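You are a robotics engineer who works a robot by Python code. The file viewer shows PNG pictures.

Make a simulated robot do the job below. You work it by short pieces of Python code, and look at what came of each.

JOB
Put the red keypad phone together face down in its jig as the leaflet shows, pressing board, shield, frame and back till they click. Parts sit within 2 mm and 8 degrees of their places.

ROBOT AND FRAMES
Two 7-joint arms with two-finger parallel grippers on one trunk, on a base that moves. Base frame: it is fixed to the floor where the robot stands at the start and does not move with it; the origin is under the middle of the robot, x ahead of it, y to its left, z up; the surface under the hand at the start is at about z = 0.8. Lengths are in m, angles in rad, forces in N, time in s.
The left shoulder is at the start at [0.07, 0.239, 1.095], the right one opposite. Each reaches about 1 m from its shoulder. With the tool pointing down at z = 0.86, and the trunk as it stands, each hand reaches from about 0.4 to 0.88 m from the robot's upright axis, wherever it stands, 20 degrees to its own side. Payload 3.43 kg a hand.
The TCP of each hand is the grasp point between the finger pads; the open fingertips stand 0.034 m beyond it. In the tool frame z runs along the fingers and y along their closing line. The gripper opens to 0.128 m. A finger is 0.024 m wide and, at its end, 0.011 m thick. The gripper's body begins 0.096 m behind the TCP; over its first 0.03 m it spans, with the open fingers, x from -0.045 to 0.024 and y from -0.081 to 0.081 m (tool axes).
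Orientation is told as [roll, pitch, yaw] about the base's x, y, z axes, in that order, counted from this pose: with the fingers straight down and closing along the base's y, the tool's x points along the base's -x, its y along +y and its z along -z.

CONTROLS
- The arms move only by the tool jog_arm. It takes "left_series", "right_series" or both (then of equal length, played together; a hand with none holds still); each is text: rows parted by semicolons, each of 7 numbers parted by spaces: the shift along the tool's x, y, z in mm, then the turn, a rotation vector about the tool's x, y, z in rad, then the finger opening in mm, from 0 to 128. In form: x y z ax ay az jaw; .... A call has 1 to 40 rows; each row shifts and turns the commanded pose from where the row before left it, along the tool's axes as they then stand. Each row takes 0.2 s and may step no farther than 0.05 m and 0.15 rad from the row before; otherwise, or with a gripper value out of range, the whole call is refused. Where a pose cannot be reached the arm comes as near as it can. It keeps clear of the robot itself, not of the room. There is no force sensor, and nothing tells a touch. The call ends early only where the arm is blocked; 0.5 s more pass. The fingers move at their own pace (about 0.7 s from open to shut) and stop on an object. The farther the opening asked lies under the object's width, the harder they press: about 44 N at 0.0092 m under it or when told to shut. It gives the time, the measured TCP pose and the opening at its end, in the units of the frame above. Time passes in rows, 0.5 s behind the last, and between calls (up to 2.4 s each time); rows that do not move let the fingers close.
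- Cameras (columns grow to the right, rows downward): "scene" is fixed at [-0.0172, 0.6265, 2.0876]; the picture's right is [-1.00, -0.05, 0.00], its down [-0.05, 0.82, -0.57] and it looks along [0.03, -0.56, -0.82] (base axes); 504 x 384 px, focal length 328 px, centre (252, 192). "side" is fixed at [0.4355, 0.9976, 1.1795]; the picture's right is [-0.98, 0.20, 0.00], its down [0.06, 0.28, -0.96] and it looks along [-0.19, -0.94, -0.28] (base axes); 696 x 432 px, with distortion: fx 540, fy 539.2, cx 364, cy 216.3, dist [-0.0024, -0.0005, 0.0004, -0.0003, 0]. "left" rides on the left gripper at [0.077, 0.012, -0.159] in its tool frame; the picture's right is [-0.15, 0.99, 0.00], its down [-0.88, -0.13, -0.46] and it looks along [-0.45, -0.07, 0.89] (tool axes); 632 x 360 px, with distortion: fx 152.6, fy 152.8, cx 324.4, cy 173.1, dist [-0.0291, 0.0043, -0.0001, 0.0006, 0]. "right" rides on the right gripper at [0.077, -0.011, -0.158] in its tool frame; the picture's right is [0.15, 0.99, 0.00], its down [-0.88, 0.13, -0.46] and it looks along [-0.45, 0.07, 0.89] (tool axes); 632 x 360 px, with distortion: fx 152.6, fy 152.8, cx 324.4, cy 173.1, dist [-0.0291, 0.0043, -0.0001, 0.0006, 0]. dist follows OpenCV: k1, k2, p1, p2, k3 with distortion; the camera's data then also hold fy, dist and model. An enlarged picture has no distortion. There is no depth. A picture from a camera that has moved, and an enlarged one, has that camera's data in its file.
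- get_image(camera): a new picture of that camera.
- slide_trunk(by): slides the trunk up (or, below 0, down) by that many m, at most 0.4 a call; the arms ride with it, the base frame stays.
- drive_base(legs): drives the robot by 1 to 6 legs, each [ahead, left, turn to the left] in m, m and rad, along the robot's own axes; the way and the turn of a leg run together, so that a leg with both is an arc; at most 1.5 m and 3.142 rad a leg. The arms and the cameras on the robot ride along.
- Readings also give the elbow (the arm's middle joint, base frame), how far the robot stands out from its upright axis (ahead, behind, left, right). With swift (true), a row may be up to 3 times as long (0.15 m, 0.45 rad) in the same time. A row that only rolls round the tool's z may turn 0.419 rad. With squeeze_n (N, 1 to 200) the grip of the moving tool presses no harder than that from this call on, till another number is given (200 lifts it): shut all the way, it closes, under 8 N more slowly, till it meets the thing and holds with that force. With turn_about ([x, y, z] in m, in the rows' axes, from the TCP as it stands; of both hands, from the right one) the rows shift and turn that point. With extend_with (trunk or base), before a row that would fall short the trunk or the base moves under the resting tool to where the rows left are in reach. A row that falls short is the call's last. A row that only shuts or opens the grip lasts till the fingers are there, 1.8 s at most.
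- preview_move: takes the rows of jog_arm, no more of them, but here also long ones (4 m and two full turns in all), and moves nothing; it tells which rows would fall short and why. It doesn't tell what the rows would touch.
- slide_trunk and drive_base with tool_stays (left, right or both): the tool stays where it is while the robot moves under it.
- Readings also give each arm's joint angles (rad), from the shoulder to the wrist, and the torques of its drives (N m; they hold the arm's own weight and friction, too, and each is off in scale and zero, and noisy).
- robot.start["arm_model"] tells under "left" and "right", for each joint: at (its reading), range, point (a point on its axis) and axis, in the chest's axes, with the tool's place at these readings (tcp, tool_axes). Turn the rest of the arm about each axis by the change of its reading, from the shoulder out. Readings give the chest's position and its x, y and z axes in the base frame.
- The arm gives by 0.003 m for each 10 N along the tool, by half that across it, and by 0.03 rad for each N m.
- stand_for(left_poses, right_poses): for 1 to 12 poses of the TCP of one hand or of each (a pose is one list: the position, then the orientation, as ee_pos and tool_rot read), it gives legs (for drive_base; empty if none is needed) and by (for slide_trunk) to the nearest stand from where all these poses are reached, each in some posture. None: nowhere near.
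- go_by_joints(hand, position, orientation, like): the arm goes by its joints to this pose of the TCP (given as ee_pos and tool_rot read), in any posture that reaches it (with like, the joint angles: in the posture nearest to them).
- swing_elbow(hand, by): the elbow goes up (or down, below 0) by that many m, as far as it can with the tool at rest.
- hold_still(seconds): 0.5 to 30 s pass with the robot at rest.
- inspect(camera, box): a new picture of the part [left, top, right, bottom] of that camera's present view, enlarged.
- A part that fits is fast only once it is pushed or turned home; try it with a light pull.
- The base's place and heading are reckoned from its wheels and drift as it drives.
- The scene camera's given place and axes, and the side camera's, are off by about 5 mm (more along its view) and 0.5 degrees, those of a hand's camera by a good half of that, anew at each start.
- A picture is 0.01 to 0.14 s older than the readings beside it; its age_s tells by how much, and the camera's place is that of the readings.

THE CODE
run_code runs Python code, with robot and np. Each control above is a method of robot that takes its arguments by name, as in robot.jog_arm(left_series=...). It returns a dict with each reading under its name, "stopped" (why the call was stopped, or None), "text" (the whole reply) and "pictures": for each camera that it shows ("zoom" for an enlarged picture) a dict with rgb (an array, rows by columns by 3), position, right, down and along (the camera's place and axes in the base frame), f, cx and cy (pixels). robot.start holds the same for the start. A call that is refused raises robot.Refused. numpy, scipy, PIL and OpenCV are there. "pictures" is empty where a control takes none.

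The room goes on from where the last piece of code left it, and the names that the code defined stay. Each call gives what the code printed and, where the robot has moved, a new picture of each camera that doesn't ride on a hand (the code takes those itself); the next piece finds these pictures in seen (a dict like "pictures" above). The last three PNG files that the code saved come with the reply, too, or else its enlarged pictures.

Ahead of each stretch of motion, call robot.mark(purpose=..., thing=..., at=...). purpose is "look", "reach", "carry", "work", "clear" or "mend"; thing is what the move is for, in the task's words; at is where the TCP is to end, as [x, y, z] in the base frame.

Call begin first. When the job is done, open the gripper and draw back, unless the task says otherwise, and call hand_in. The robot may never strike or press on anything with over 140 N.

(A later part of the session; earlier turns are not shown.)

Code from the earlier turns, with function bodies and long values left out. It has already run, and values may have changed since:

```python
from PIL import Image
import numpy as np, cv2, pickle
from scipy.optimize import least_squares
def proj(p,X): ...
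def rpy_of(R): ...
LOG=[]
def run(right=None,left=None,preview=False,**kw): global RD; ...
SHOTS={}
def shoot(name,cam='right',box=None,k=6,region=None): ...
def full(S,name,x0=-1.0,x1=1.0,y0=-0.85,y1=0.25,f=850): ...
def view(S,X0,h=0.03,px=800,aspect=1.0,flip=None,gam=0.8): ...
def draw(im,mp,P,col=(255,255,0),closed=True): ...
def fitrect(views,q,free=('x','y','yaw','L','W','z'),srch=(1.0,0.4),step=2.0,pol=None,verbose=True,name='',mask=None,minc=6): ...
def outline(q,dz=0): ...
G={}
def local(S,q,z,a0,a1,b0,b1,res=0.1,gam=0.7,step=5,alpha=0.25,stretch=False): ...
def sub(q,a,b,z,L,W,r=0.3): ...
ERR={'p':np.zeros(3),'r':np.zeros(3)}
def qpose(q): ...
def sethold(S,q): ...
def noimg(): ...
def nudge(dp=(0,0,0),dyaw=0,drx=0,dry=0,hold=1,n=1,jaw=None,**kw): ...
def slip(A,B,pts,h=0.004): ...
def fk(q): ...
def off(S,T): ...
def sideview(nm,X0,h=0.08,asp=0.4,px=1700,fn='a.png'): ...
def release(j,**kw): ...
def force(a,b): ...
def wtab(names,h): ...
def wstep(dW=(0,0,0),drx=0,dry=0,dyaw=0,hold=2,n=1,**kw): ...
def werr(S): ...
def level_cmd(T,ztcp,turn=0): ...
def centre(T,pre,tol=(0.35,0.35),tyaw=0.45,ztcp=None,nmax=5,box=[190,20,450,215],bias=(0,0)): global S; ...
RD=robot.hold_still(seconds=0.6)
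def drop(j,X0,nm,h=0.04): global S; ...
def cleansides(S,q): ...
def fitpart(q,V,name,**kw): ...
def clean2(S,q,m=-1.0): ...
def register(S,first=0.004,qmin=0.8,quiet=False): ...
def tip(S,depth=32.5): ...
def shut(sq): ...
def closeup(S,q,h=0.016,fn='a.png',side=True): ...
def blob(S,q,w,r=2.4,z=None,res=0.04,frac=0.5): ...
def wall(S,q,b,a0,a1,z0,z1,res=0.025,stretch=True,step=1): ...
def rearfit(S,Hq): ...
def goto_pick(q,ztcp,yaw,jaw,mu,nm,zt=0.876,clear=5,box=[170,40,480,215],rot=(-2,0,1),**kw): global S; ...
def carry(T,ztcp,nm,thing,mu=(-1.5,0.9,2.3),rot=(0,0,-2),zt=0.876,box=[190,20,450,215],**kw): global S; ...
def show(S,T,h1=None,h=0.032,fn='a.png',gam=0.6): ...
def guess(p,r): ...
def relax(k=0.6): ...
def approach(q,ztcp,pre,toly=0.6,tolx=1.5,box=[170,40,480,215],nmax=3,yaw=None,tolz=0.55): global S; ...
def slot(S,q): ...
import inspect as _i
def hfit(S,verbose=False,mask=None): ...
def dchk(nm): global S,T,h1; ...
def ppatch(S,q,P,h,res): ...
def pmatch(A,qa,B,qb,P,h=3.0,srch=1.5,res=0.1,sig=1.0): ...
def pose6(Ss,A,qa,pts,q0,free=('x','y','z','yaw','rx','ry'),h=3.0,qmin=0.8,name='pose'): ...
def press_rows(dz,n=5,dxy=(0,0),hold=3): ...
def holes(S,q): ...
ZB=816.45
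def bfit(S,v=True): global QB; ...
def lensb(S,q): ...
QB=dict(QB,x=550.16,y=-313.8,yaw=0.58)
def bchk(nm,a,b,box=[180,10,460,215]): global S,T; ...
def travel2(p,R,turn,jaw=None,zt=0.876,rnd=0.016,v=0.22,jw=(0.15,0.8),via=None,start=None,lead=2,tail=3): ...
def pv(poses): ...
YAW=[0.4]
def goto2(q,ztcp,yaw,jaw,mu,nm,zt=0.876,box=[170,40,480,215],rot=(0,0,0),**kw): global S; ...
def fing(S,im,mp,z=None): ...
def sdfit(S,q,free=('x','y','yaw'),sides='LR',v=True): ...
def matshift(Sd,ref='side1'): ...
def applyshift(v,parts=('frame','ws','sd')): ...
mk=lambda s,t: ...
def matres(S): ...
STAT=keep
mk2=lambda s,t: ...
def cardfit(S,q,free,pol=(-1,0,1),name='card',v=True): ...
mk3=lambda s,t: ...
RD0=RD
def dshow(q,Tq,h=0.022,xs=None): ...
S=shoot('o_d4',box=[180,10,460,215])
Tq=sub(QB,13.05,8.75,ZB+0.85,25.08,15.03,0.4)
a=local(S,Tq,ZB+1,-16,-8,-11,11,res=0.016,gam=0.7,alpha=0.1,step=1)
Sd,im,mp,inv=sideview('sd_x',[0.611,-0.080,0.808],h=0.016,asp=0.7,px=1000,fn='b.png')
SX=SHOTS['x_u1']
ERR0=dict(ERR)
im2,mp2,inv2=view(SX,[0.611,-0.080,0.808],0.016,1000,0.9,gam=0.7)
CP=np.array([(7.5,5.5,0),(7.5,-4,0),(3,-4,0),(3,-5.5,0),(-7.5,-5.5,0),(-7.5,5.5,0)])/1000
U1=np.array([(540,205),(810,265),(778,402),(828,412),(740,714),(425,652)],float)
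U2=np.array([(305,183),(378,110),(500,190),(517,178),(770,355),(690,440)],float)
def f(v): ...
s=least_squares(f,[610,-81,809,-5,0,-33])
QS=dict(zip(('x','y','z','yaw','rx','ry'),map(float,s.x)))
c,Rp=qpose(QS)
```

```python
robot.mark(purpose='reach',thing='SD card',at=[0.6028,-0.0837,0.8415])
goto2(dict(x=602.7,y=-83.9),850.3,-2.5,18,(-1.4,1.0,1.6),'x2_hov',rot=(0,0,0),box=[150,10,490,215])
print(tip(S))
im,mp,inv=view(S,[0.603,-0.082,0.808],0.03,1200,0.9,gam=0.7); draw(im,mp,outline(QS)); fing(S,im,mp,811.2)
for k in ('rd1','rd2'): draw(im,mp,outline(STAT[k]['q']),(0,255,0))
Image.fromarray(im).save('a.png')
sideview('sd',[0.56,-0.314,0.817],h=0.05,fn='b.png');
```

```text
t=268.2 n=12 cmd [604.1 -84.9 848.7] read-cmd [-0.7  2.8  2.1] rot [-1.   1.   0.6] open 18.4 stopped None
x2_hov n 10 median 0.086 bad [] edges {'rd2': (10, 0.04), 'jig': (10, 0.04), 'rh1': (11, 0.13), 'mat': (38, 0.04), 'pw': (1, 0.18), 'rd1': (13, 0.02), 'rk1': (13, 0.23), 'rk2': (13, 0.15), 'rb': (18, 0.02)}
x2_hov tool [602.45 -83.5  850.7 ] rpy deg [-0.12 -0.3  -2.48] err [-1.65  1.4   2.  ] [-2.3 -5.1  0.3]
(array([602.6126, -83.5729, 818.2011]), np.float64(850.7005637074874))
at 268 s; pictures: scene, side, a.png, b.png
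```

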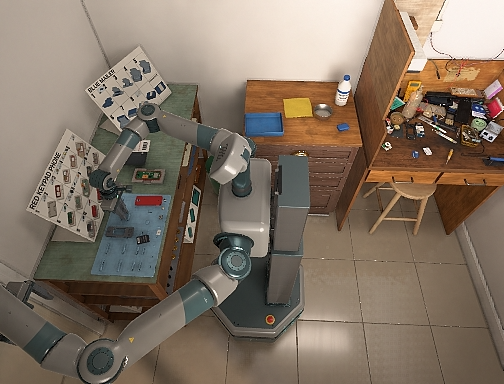

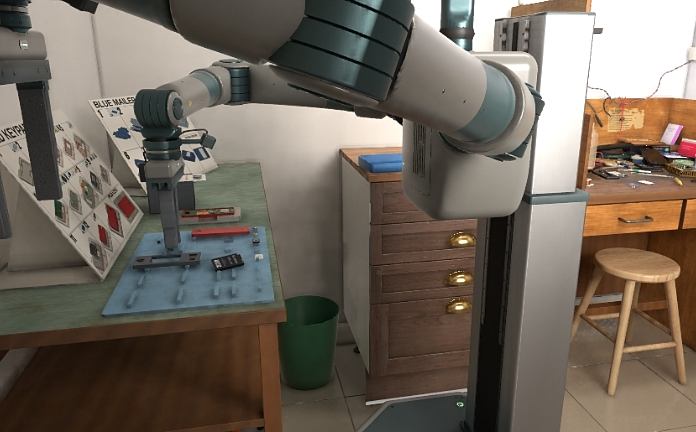

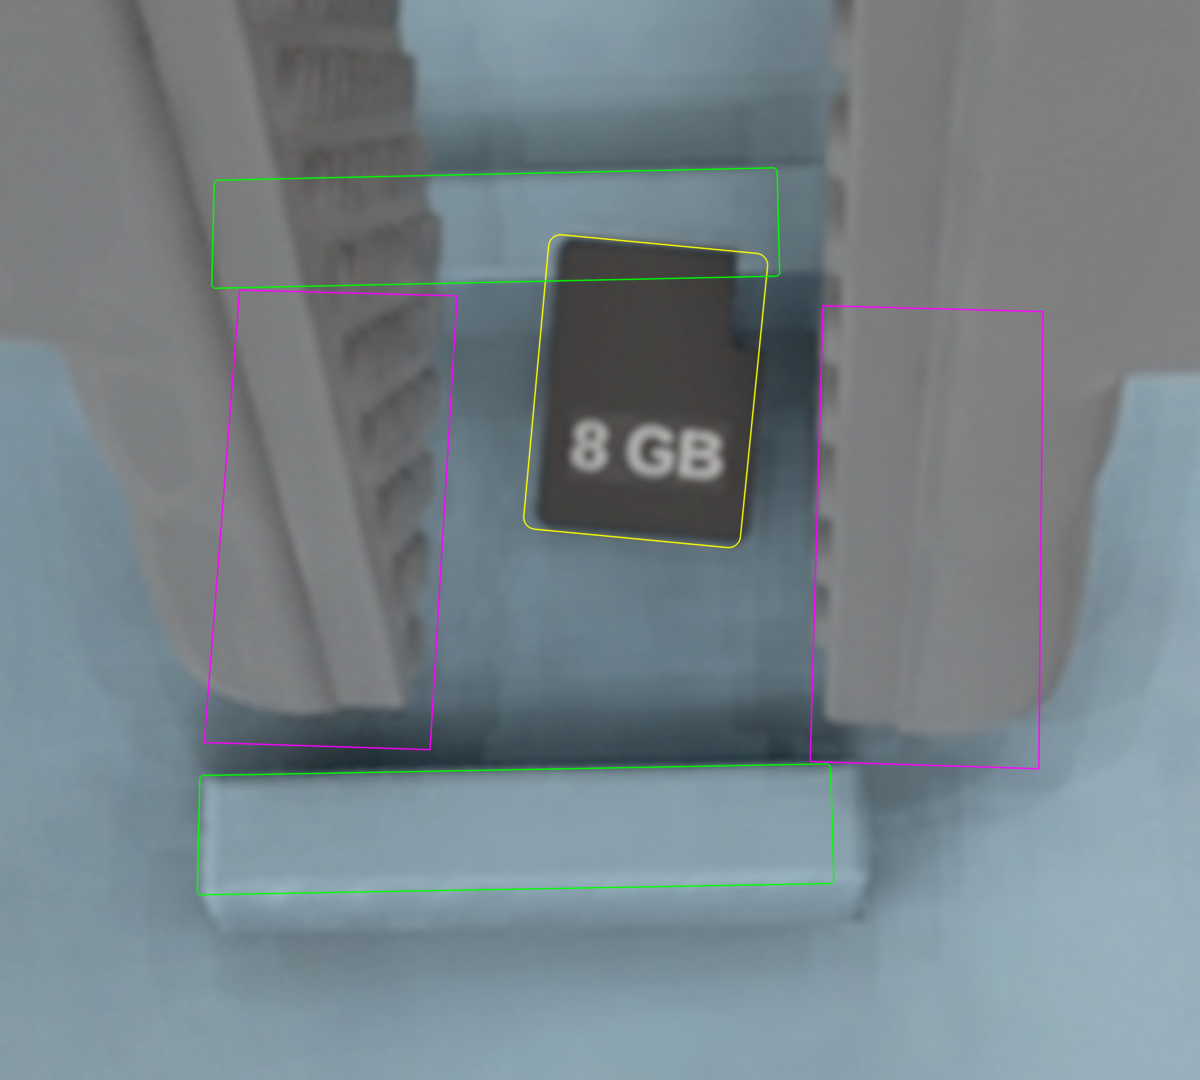

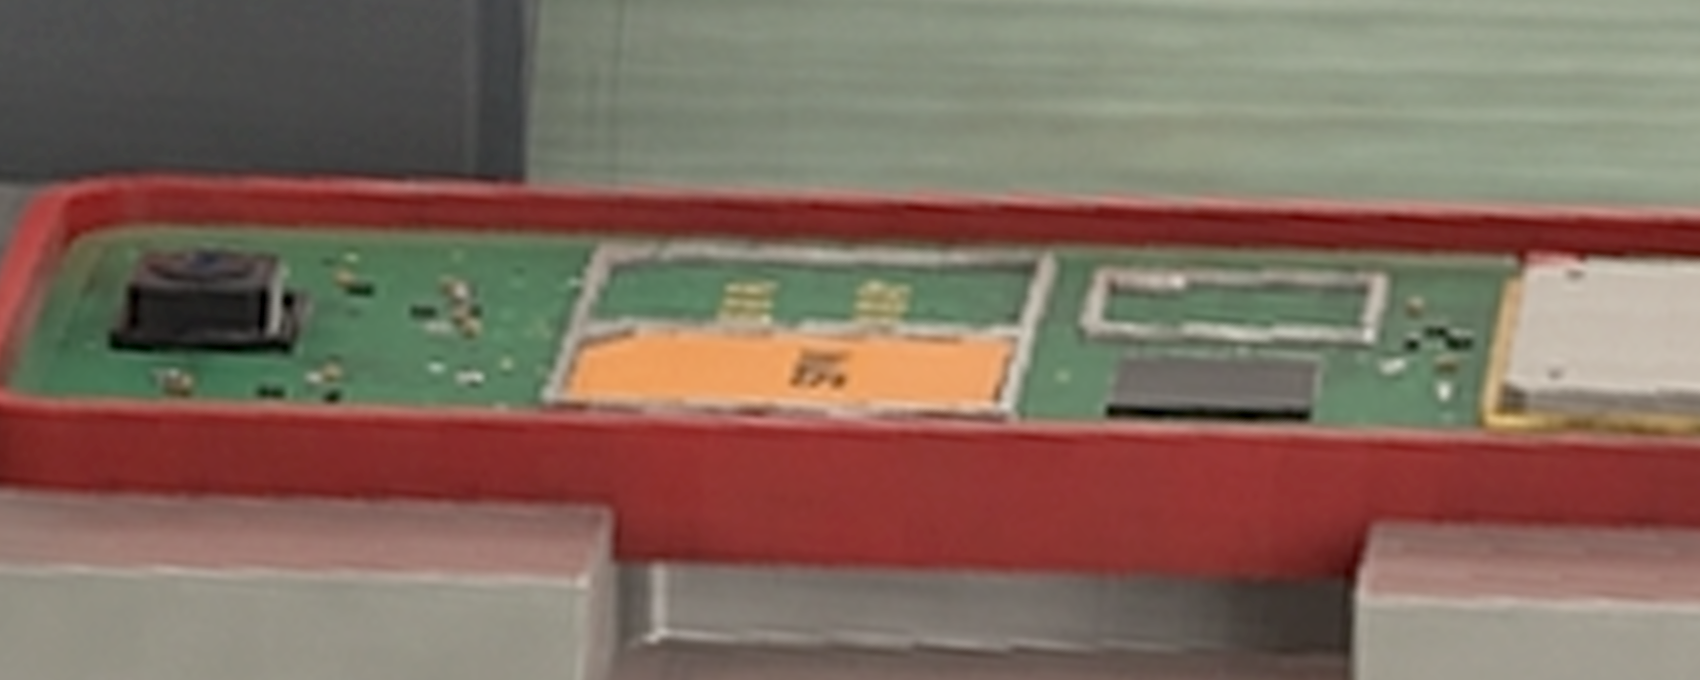

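```python
RD0=RD
def sdfit6(views,q,free=('x','y','z','yaw','rx','ry'),v=True):
    return fitrect(views,q,free=free,step=0.6,srch=(0.9,0.35),mask=lambda s,t: not((s=='R' and t>2.2) or (s=='F' and t<-3.3)),pol=(1,1,1),name='sd',verbose=v,minc=3)
QS=sdfit6([(S,'FBLR'),(SHOTS['x_u1'],'FBR')],dict(QS,y=-84.8,L=14.85,W=10.8))
run(right=press_rows(-8.8,n=5,dxy=(0.2,-0.6))); print(force(RD0,RD))
S=shoot('x2_a0',box=[150,10,490,215]); register(S,0.003); print(tip(S,33))
im,mp,inv=view(S,[0.603,-0.082,0.808],0.022,1000,0.9,gam=0.7); draw(im,mp,outline(QS)); fing(S,im,mp)
Image.fromarray(im).save('a.png')
```

```text
sd x=610.65 y=-84.73 z=808.90 yaw=-6.38 rx=5.44 ry=-29.39 L=14.85 W=10.80 r=0.60  | x2_hov F14:+0.03 B16:+0.01 L22:+0.04 R15:+0.07 | x_u1 F14:-0.01 B16:-0.01 R15:-0.02
t=269.9 n=8 cmd [604.3 -85.5 839.9] read-cmd [-1.6  1.4  1.3] rot [-1.   1.   0.6] open 18.4 stopped None
[-0.1  0.2  0.4]
x2_a0 n 10 median 0.125 bad [] edges {'rd2': (8, 0.01), 'jig': (8, 0.0), 'rh1': (7, 0.14), 'mat': (36, 0.05), 'rd1': (12, 0.06), 'rk1': (13, 0.21), 'rk2': (10, 0.17), 'rb': (18, 0.02)}
x2_a0 tool [602.61 -84.27 841.16] rpy deg [-0.13 -0.31 -2.47] err [-1.69  1.23  1.26] [-2.4 -5.3  0.5]
(array([602.781 , -84.3472, 808.1655]), np.float64(841.164955637606))
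at 270 s; pictures: scene, side, a.png
```

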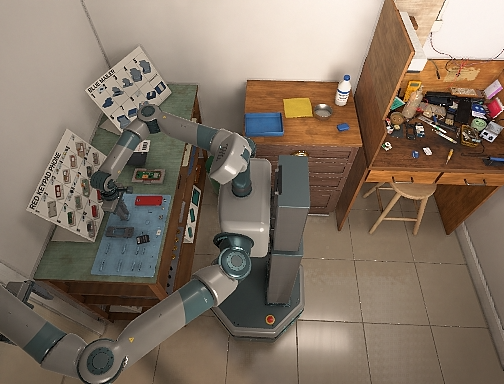

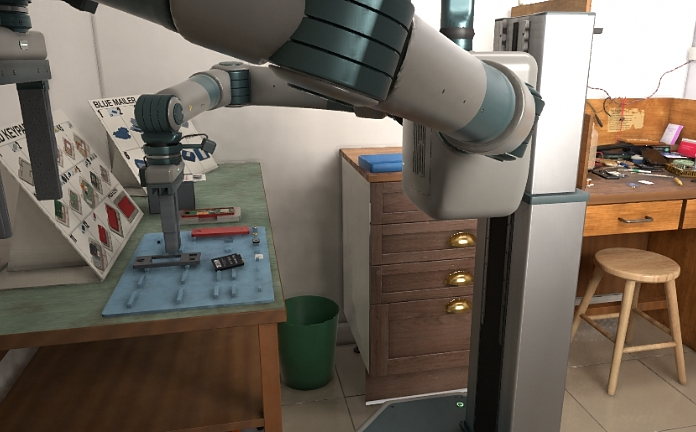

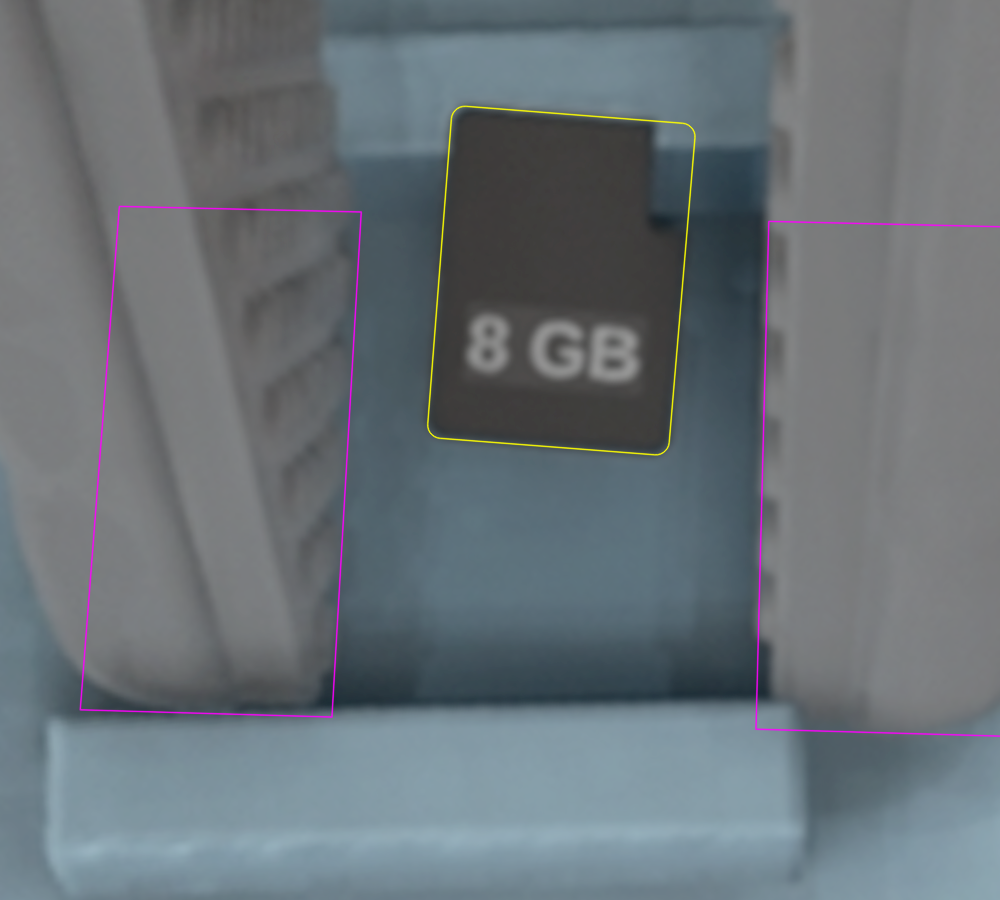

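```python
release(10.1,squeeze_n=1)
S=shoot('x2_grip',box=[150,10,490,215]); register(S,0.003); print(tip(S,33))
im,mp,inv=view(S,[0.608,-0.084,0.809],0.018,900,0.9,gam=0.6); draw(im,mp,outline(QS)); Image.fromarray(im).save('a.png')
Sd,im,mp,inv=sideview('sd',[0.608,-0.082,0.811],h=0.022,asp=0.6,px=1000,fn='b.png')
```

```text
t=270.9 n=1 cmd [604.3 -85.5 839.9] read-cmd [-1.5  1.5  1.6] rot [6.1 2.7 1.6] open 10.1 stopped None
x2_grip n 10 median 0.112 bad [] edges {'rd2': (5, 0.02), 'jig': (8, 0.01), 'rh1': (8, 0.12), 'mat': (34, 0.05), 'rd1': (11, 0.12), 'rk1': (13, 0.21), 'rk2': (11, 0.17), 'rb': (18, 0.01)}
x2_grip tool [602.66 -83.9  841.41] rpy deg [ 0.18 -0.15 -2.46] err [-1.64  1.6   1.51] [ 3.  -2.8  0.7]
(array([602.7497, -83.8006, 808.4139]), np.float64(841.4135809421846))
at 271 s; pictures: scene, side, a.png, b.png
```

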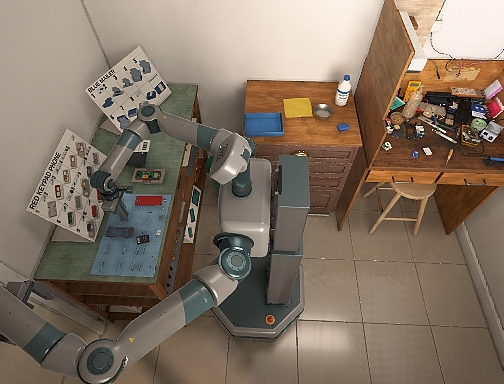

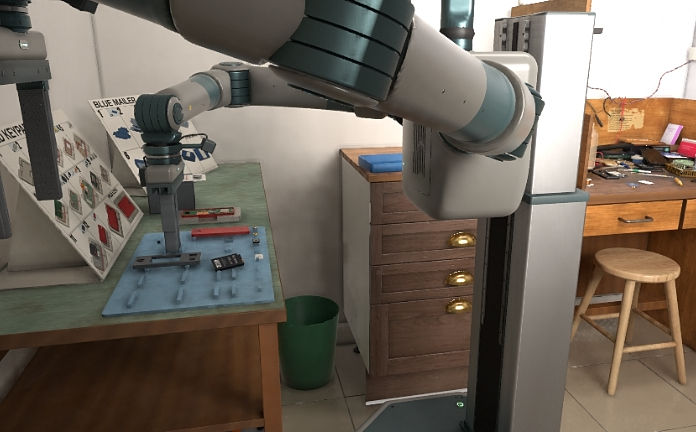

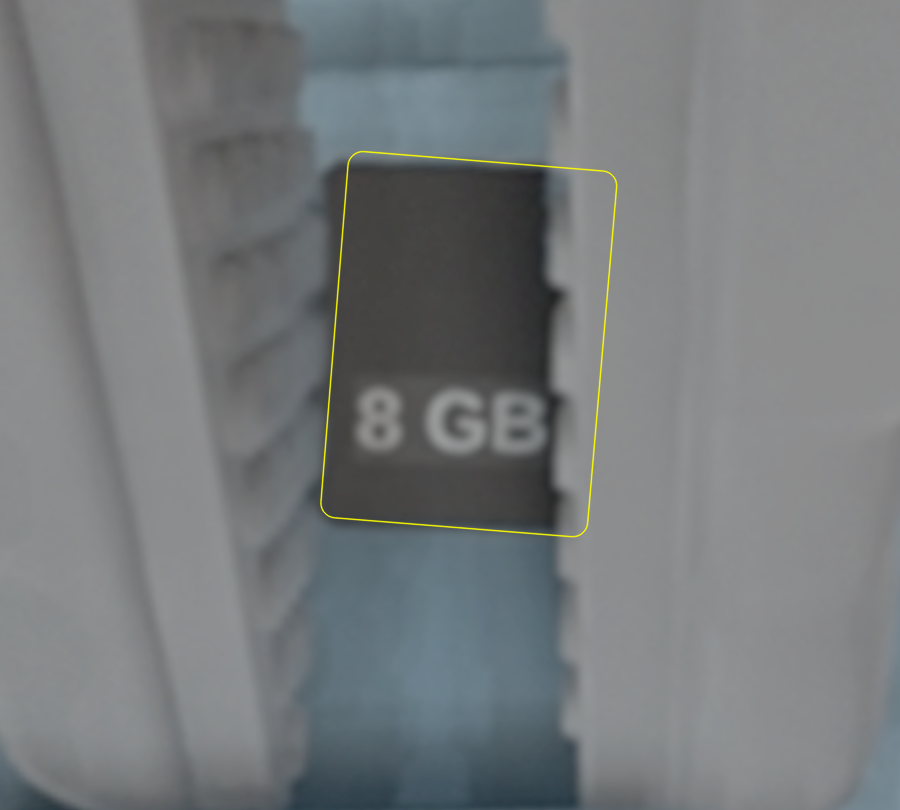

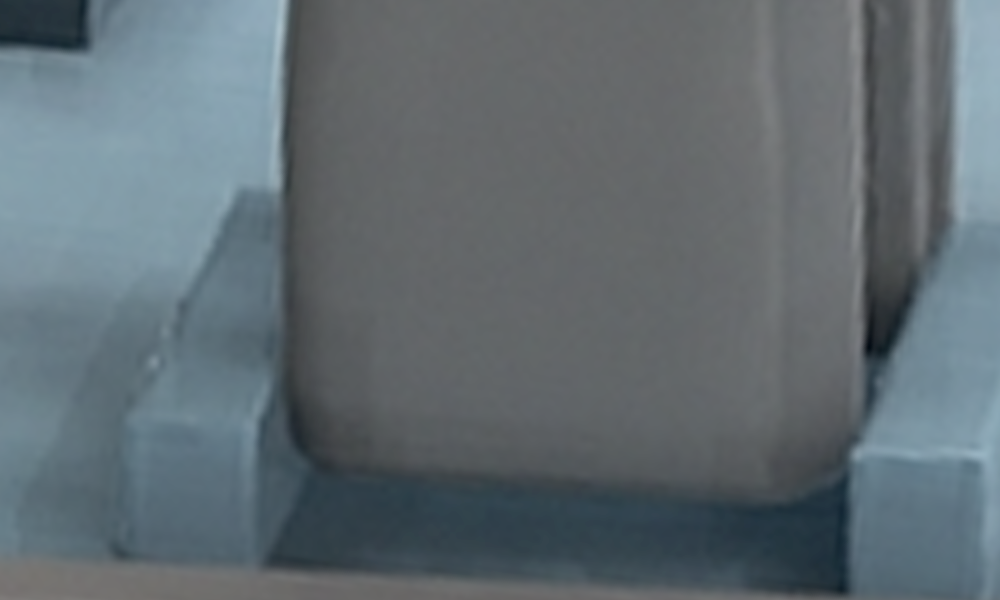

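```python
qg=fitrect([(S,'FBL')],dict(QS,y=-84.2,yaw=-2.5,rx=1,z=808.95),free=('x','y','yaw','rx'),step=0.6,srch=(0.7,0.35),mask=lambda s,t: (s=='L' and t>-1) or (s!='L' and t>-2.5),pol=(1,1,1),name='sd',minc=3)
qg=fitrect([(S,'FB')],dict(qg,yaw=-2.46),free=('x','rx'),step=0.6,srch=(0.7,0.35),mask=lambda s,t: t>-2.5,pol=(1,1,1),name='sd',minc=3)
c,_=tip(S,33); print('pad centre y at card', c[1]+np.tan(np.radians(-2.46))*(qg['x']-c[0]))
qg['y']=0.5*qg['y']+0.5*(c[1]+np.tan(np.radians(-2.46))*(qg['x']-c[0])-0.08)
sethold(S,qg); Sg=S
AS=-19.6+7.5*np.cos(np.radians(qg['ry']))
T=sub(QB,AS,-7.97,ZB+1,15.6,11.6)
def carry2(T,ztcp,nm,thing,turn,mu=(-1.5,1.2,2.0),rot=(2,0,-1),zt=0.876,box=[180,10,460,215],**kw):
    global S
    robot.mark(purpose='carry',thing=thing,at=[T['x']/1000,T['y']/1000,ztcp/1000])
    guess(mu,rot); p,R=level_cmd(T,ztcp)
    w=travel2(p+[0,0,0.003],R,turn,zt=zt,**kw); w=w+[(p,R,w[-1][2])]*4
    run(right=w); YAW[0]+=turn; S=shoot(nm,box=box); register(S)
carry2(T,855.6,'x2_h1','SD card',3.0,rnd=0.009)
bfit(S); T=sub(QB,AS,-7.97,ZB+1,15.6,11.6)
off(S,T); print(slip(Sg,S,[(-3.5,2,0),(-3.5,-1,0)],h=0.0025)); show(S,sub(QB,-12,-7.97,ZB+1,15.6,11.6),None,h=0.022)
```

```text
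sd x=610.53 y=-84.27 z=808.95 yaw=-4.10 rx=19.46 ry=-29.39 L=14.85 W=10.80 r=0.60  | x2_grip F12:-0.03 B12:-0.02 L10:-0.00
sd x=610.55 y=-84.27 z=808.95 yaw=-2.46 rx=7.57 ry=-29.39 L=14.85 W=10.80 r=0.60  | x2_grip F12:-0.01 B12:-0.01
pad centre y at card -84.13549261473838
in hand [-7.81 -0.11 32.48] [  7.36 -29.24   0.1 ]
t=274.1 n=13 cmd [ 530.66 -323.01  853.6 ] read-cmd [-1.76  1.21  0.4 ] rot [ 3.  -3.  -2.7] open 9.3 stopped None
x2_h1 n 25 median 0.064 bad ['rng'] edges {'jig': (17, 0.04), 'rd1': (6, 0.08), 'mat': (4, 0.38)}
x2_h1 tool [ 529.18 -321.9   854.85] rpy deg [ 0.21 -0.24  0.53] err [-1.48  1.1   1.25] [ 5.7 -4.2 -2.5]
   board 7 rms 0.036 x=550.03 y=-313.59 z=816.45 yaw=0.72 rx=0.00 ry=0.00
   offset a 0.05 b -0.10 z 822.40 yaw -0.21 tilt 7.60 -29.48
[[nan, nan, nan], [nan, nan, nan]]
at 274 s; pictures: scene, side, a.png
```

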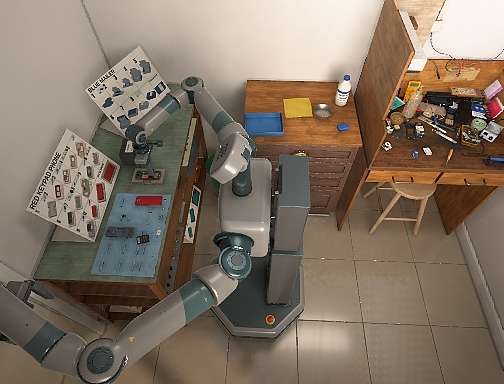

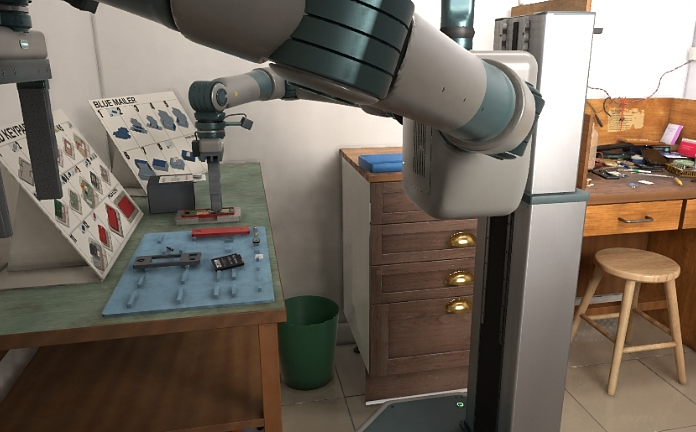

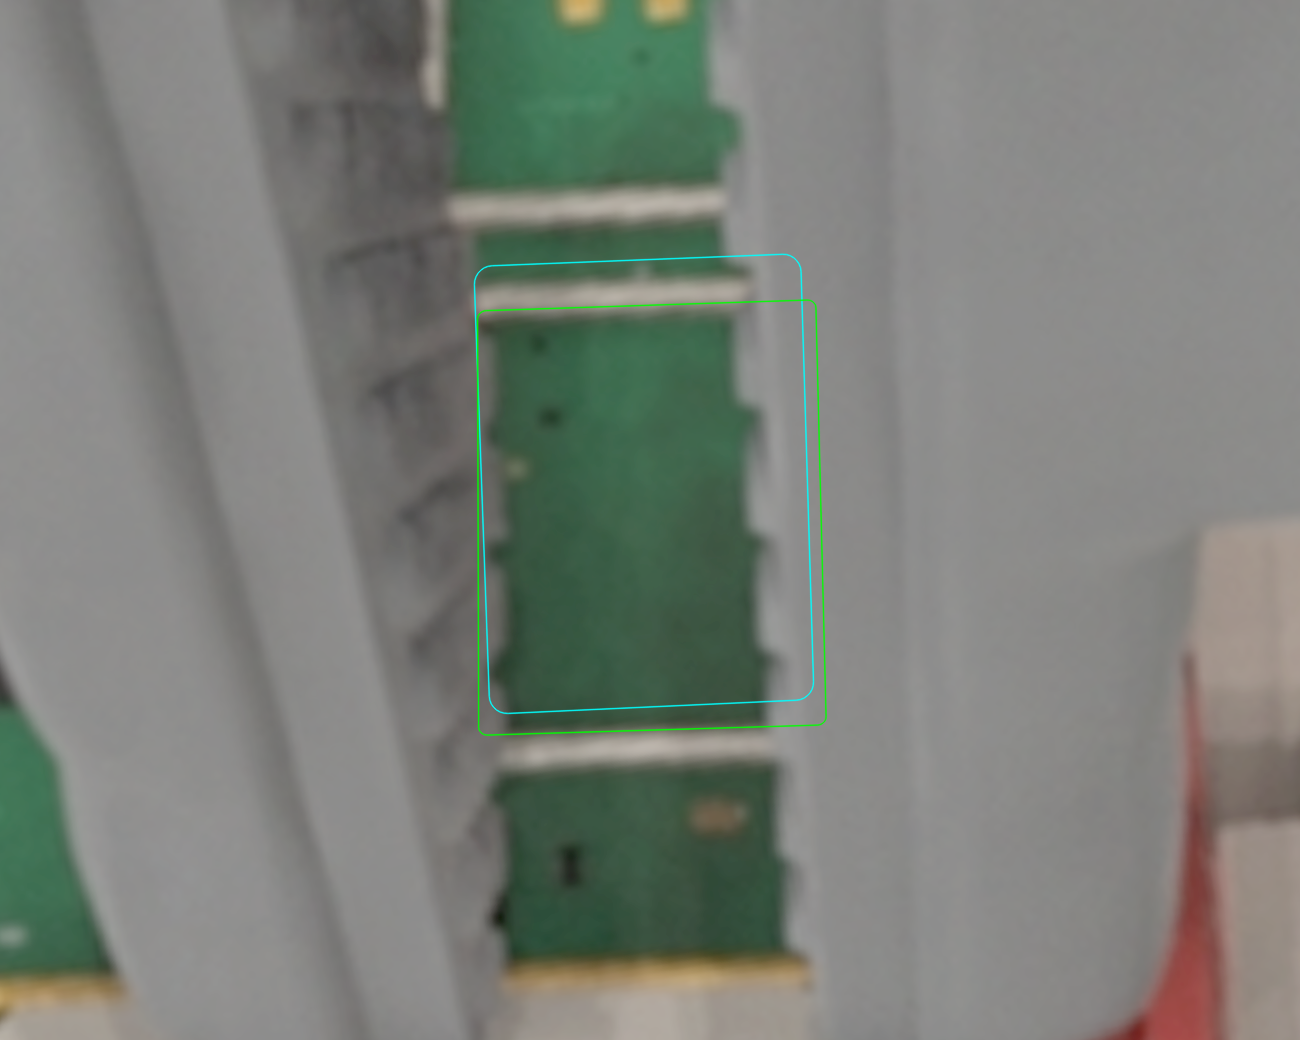

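```python
sideview('lost1',[0.56,-0.11,0.806],h=0.17,asp=0.35,px=1700,fn='a.png')
Sw=shoot('lostw',box=[60,0,600,360],k=4)
full(Sw,'b.png',x0=-1.6,x1=1.6,y0=-1.1,y1=0.6,f=520)
p=robot.get_image(camera='scene')['pictures']['scene']
uv=proj(p,np.array([[0.38,-0.48,0.8],[0.8,-0.48,0.8],[0.38,0.15,0.8],[0.8,0.15,0.8]]))
print(uv)
z=robot.inspect(camera='scene',box=[int(uv[:,0].min()),int(uv[:,1].min()),int(uv[:,0].max()),int(uv[:,1].max())])['pictures']['zoom']
Image.fromarray(z['rgb']).save('c.png')
```

```text
[[187.1137 153.2319]
 [107.2601 149.8964]
 [161.5144 269.6402]
 [ 60.9576 264.315 ]]
at 274 s; pictures: a.png, b.png, c.png
```

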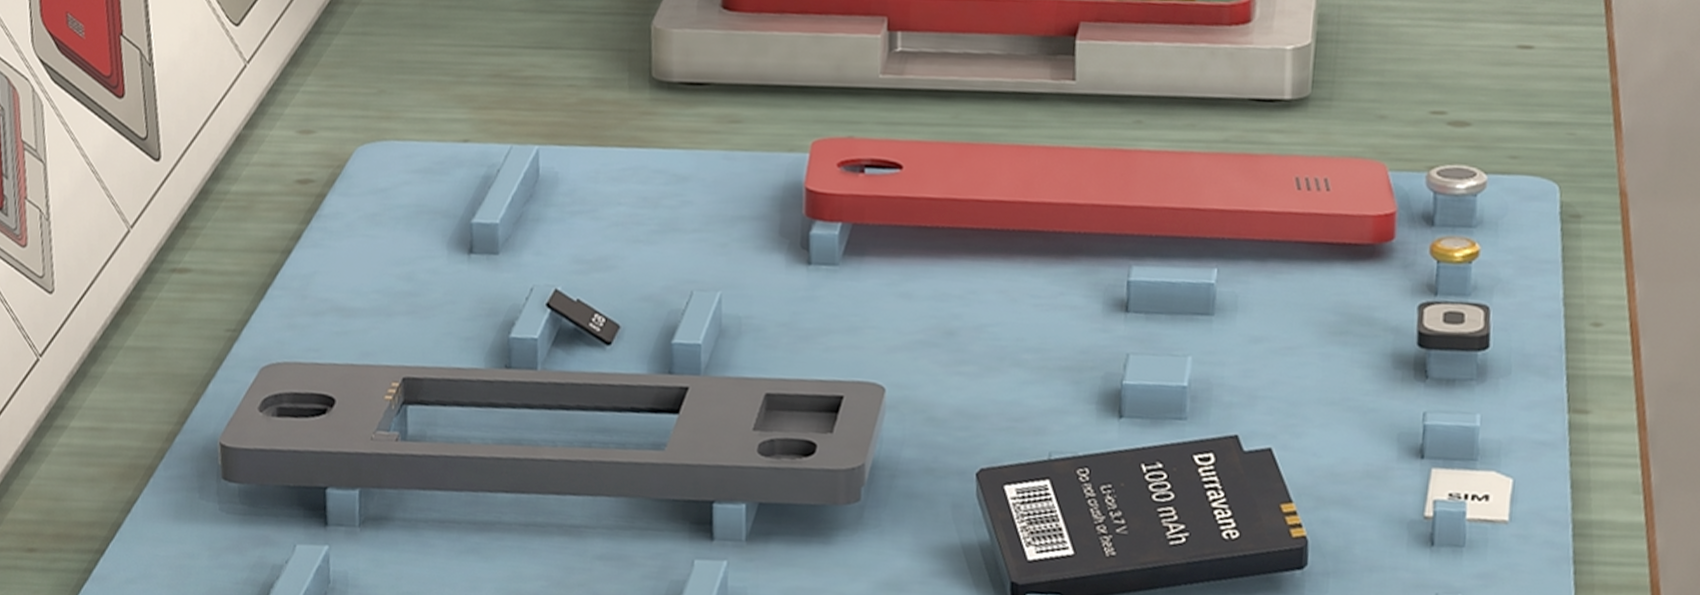

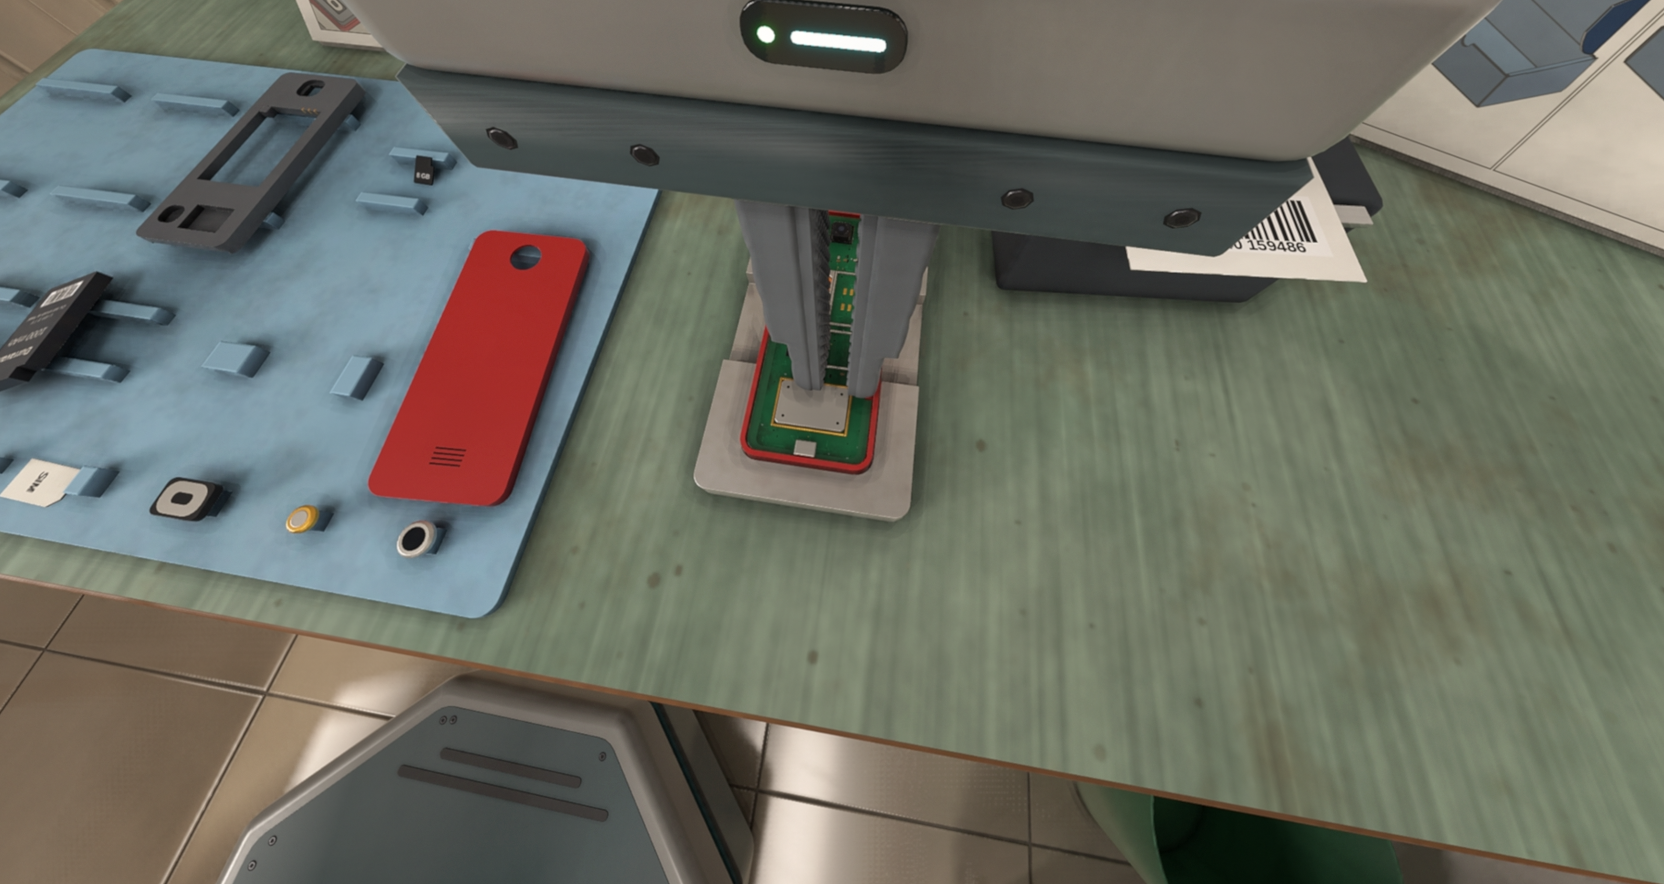

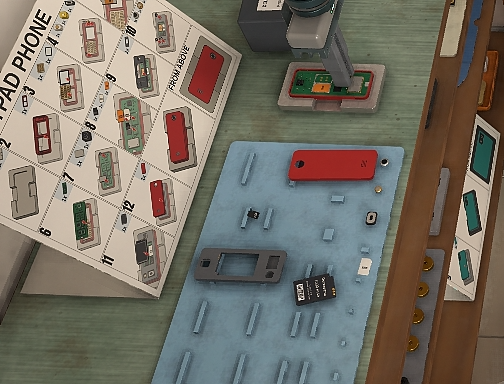

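```python
print(list(SHOTS.keys())[-25:])
print(LOG[-12:])
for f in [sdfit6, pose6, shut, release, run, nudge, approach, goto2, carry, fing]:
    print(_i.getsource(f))
sideview('lost2',[0.610,-0.084,0.809],h=0.025,asp=0.6,px=1200,fn='a.png')
```

```text
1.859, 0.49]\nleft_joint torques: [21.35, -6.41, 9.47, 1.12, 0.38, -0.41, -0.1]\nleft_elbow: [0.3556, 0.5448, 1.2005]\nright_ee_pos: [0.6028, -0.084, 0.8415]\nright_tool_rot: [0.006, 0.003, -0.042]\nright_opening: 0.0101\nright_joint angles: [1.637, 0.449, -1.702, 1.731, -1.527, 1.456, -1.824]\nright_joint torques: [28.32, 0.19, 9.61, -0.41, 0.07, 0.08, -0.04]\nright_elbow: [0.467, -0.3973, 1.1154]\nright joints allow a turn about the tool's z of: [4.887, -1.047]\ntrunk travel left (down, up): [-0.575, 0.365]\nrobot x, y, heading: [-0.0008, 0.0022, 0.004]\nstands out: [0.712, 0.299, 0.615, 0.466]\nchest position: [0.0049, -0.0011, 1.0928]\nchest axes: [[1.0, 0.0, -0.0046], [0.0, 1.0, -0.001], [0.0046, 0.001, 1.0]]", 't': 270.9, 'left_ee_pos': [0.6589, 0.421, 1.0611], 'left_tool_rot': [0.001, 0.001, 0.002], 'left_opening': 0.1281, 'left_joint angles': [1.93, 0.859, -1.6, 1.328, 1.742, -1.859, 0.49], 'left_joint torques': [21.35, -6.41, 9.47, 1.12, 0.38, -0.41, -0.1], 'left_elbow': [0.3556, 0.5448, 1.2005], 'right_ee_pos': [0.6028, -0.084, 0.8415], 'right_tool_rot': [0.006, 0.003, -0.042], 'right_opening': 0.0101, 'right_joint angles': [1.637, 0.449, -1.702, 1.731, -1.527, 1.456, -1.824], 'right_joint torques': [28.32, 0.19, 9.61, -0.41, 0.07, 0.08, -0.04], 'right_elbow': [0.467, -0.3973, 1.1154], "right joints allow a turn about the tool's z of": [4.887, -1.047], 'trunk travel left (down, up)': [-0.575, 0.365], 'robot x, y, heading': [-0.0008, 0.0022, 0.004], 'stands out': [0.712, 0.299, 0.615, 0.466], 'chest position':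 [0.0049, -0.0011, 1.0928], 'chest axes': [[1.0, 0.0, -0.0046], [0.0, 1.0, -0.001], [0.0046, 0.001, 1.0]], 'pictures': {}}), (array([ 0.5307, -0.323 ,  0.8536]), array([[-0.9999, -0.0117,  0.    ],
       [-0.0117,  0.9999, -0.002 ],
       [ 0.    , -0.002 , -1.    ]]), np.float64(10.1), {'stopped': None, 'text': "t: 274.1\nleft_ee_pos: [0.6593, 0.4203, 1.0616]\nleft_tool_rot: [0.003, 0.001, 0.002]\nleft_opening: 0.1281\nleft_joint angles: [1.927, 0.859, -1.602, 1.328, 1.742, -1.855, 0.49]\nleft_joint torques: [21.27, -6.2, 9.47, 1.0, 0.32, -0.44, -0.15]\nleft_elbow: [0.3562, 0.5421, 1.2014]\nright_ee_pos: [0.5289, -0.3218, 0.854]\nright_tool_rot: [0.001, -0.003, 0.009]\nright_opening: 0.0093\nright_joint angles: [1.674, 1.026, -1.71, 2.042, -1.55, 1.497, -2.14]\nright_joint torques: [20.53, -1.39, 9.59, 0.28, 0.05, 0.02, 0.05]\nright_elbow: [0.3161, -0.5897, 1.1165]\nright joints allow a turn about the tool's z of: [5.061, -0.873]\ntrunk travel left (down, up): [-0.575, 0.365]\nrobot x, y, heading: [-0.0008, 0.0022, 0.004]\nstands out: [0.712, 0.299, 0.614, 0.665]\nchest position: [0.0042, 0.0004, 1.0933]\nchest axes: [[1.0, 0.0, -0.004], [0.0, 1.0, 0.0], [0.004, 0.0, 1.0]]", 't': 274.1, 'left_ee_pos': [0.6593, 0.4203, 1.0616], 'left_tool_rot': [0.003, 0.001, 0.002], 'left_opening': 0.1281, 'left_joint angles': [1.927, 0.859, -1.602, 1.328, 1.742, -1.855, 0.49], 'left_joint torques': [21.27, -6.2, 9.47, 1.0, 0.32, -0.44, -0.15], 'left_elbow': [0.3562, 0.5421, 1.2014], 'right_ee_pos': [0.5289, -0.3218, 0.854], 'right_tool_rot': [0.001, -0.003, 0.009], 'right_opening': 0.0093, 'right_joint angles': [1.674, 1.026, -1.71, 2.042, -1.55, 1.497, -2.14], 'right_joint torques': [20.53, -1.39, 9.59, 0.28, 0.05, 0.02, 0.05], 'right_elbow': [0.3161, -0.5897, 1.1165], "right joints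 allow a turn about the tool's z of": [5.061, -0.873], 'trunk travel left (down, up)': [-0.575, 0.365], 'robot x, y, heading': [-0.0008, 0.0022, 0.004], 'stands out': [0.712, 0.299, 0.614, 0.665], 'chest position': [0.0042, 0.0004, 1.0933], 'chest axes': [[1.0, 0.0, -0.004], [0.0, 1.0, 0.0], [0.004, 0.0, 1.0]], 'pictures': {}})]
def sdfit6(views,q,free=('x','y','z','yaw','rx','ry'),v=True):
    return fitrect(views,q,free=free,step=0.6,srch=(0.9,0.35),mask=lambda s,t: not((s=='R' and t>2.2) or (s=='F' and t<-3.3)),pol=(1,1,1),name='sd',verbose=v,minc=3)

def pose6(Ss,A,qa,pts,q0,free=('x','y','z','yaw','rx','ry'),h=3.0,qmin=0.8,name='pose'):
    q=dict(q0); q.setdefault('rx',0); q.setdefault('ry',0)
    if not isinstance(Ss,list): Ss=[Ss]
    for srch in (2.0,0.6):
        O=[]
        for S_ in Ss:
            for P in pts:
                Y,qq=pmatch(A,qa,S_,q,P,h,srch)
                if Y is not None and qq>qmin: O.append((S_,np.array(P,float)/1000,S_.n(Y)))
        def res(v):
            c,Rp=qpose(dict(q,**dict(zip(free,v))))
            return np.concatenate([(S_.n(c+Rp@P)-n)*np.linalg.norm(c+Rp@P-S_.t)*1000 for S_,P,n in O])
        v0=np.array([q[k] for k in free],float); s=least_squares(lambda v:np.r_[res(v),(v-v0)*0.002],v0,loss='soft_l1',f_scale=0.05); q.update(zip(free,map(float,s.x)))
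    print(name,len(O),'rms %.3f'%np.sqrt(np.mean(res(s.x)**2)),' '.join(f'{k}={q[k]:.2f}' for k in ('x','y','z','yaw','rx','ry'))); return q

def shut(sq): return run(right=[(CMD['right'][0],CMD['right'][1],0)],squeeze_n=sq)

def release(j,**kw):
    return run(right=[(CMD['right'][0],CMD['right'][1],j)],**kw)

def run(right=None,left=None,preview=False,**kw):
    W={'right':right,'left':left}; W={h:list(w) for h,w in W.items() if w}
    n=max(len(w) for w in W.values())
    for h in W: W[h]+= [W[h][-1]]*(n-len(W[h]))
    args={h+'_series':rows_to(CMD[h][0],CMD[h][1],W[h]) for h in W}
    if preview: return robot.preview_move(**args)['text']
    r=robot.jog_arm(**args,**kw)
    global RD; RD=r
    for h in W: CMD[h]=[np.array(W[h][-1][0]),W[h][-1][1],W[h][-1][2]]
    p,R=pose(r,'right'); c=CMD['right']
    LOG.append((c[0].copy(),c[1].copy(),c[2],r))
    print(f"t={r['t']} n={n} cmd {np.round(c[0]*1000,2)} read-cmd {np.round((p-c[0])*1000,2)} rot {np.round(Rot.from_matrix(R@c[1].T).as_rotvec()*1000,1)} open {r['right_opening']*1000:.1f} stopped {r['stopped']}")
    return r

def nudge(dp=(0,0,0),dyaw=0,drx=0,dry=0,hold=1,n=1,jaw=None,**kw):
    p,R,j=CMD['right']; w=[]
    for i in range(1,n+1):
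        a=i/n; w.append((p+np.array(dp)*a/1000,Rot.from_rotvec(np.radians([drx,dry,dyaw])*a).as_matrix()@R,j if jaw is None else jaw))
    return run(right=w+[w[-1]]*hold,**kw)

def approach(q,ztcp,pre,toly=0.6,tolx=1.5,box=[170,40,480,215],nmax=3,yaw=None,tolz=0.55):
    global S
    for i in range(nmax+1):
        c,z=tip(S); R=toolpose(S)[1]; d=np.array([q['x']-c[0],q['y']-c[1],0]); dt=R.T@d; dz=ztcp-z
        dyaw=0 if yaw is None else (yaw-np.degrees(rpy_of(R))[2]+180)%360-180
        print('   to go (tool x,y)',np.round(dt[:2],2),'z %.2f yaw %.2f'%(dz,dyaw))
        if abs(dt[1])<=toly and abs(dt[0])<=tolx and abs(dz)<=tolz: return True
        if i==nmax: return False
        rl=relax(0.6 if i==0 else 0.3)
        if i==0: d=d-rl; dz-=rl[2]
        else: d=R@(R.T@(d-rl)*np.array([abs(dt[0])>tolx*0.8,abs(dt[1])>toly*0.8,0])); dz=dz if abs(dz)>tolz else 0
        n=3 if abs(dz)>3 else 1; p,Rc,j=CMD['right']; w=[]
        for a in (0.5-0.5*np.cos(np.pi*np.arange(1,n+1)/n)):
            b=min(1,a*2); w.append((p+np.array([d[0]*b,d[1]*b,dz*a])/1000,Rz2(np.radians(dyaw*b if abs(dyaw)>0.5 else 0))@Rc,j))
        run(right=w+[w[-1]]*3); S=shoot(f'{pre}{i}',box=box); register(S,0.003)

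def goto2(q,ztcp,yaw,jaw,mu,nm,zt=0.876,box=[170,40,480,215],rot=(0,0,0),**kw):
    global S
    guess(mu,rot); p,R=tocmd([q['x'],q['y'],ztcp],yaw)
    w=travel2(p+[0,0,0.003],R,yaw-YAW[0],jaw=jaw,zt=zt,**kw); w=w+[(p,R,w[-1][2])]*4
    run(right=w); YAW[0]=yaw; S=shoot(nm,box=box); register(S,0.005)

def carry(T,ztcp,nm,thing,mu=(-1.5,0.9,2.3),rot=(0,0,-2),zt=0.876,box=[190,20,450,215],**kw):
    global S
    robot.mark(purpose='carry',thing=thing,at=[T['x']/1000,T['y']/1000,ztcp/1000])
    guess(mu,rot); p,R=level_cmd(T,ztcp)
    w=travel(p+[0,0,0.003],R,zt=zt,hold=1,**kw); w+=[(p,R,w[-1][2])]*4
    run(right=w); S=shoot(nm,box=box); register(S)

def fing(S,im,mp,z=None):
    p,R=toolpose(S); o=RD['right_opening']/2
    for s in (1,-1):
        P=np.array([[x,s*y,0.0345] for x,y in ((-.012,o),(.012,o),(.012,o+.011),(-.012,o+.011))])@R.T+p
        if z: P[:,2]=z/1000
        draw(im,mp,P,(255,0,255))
at 274 s; pictures: a.png
```

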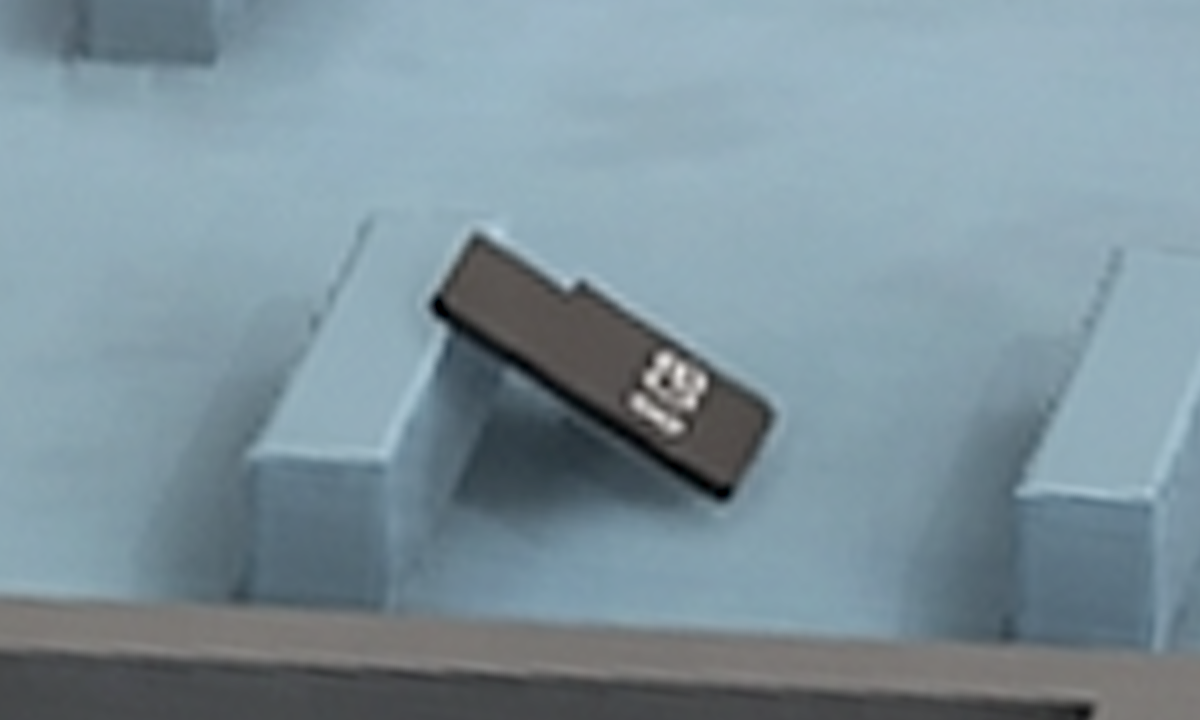

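```python
ks=list(SHOTS.keys()); print(ks[-22:])
for c,R,j,r in LOG[-12:]:
    print(r['t'],np.round(c*1000,1),np.round(np.degrees(rpy_of(R)),1),j,np.round(np.array(r['right_ee_pos'])*1000,1),r['right_opening'])
print({k:v for k,v in G.items() if 'sd' in k})
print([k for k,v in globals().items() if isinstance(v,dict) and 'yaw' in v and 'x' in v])
```

```text
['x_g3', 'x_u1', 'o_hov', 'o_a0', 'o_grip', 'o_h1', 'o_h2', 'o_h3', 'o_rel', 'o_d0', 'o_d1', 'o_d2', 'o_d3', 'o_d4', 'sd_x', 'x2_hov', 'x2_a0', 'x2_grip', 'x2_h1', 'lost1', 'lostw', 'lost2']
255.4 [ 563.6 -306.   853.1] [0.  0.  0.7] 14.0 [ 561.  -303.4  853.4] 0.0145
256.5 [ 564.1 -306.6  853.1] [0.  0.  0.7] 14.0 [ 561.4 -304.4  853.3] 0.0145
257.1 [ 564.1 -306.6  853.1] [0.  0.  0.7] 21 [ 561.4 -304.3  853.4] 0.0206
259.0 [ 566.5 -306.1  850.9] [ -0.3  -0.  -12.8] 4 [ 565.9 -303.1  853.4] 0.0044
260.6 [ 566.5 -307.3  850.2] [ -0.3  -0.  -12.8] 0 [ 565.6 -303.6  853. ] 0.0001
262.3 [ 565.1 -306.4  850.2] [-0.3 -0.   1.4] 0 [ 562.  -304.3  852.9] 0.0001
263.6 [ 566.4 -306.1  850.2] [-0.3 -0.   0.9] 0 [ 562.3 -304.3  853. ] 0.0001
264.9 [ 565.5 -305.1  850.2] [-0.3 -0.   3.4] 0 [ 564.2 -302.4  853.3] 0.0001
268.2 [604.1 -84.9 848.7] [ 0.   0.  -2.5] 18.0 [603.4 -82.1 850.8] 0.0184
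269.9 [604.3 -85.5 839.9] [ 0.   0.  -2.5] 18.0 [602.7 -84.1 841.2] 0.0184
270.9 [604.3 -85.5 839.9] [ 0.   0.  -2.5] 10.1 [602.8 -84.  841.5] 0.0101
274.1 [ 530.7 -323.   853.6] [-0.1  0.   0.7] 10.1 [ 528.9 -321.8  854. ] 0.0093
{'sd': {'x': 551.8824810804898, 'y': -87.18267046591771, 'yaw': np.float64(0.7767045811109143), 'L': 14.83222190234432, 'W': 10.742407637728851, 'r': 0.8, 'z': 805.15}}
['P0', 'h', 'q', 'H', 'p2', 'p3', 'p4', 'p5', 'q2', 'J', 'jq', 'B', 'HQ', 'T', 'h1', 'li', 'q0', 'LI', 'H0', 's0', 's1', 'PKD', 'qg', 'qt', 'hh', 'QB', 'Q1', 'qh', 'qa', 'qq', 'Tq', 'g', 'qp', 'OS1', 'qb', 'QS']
at 274 s; pictures: none, as the robot has not moved
```

```python
print(QS)
X0=[0.610,-0.084,0.809]
ims=[]
for k in ['x2_a0','x2_grip']:
    Sx=SHOTS[k]; im,mp,inv=view(Sx,X0,0.02,850,1.0,gam=0.6); ims.append(im)
Image.fromarray(np.hstack(ims)).save('a.png')
```

```text
{'x': 610.6486675841859, 'y': -84.73452770486212, 'z': 808.8966153377104, 'yaw': -6.382995710004441, 'rx': 5.444473267891514, 'ry': -29.394628791327246, 'L': 14.85, 'W': 10.8, 'r': 0.6}
at 274 s; pictures: a.png
```

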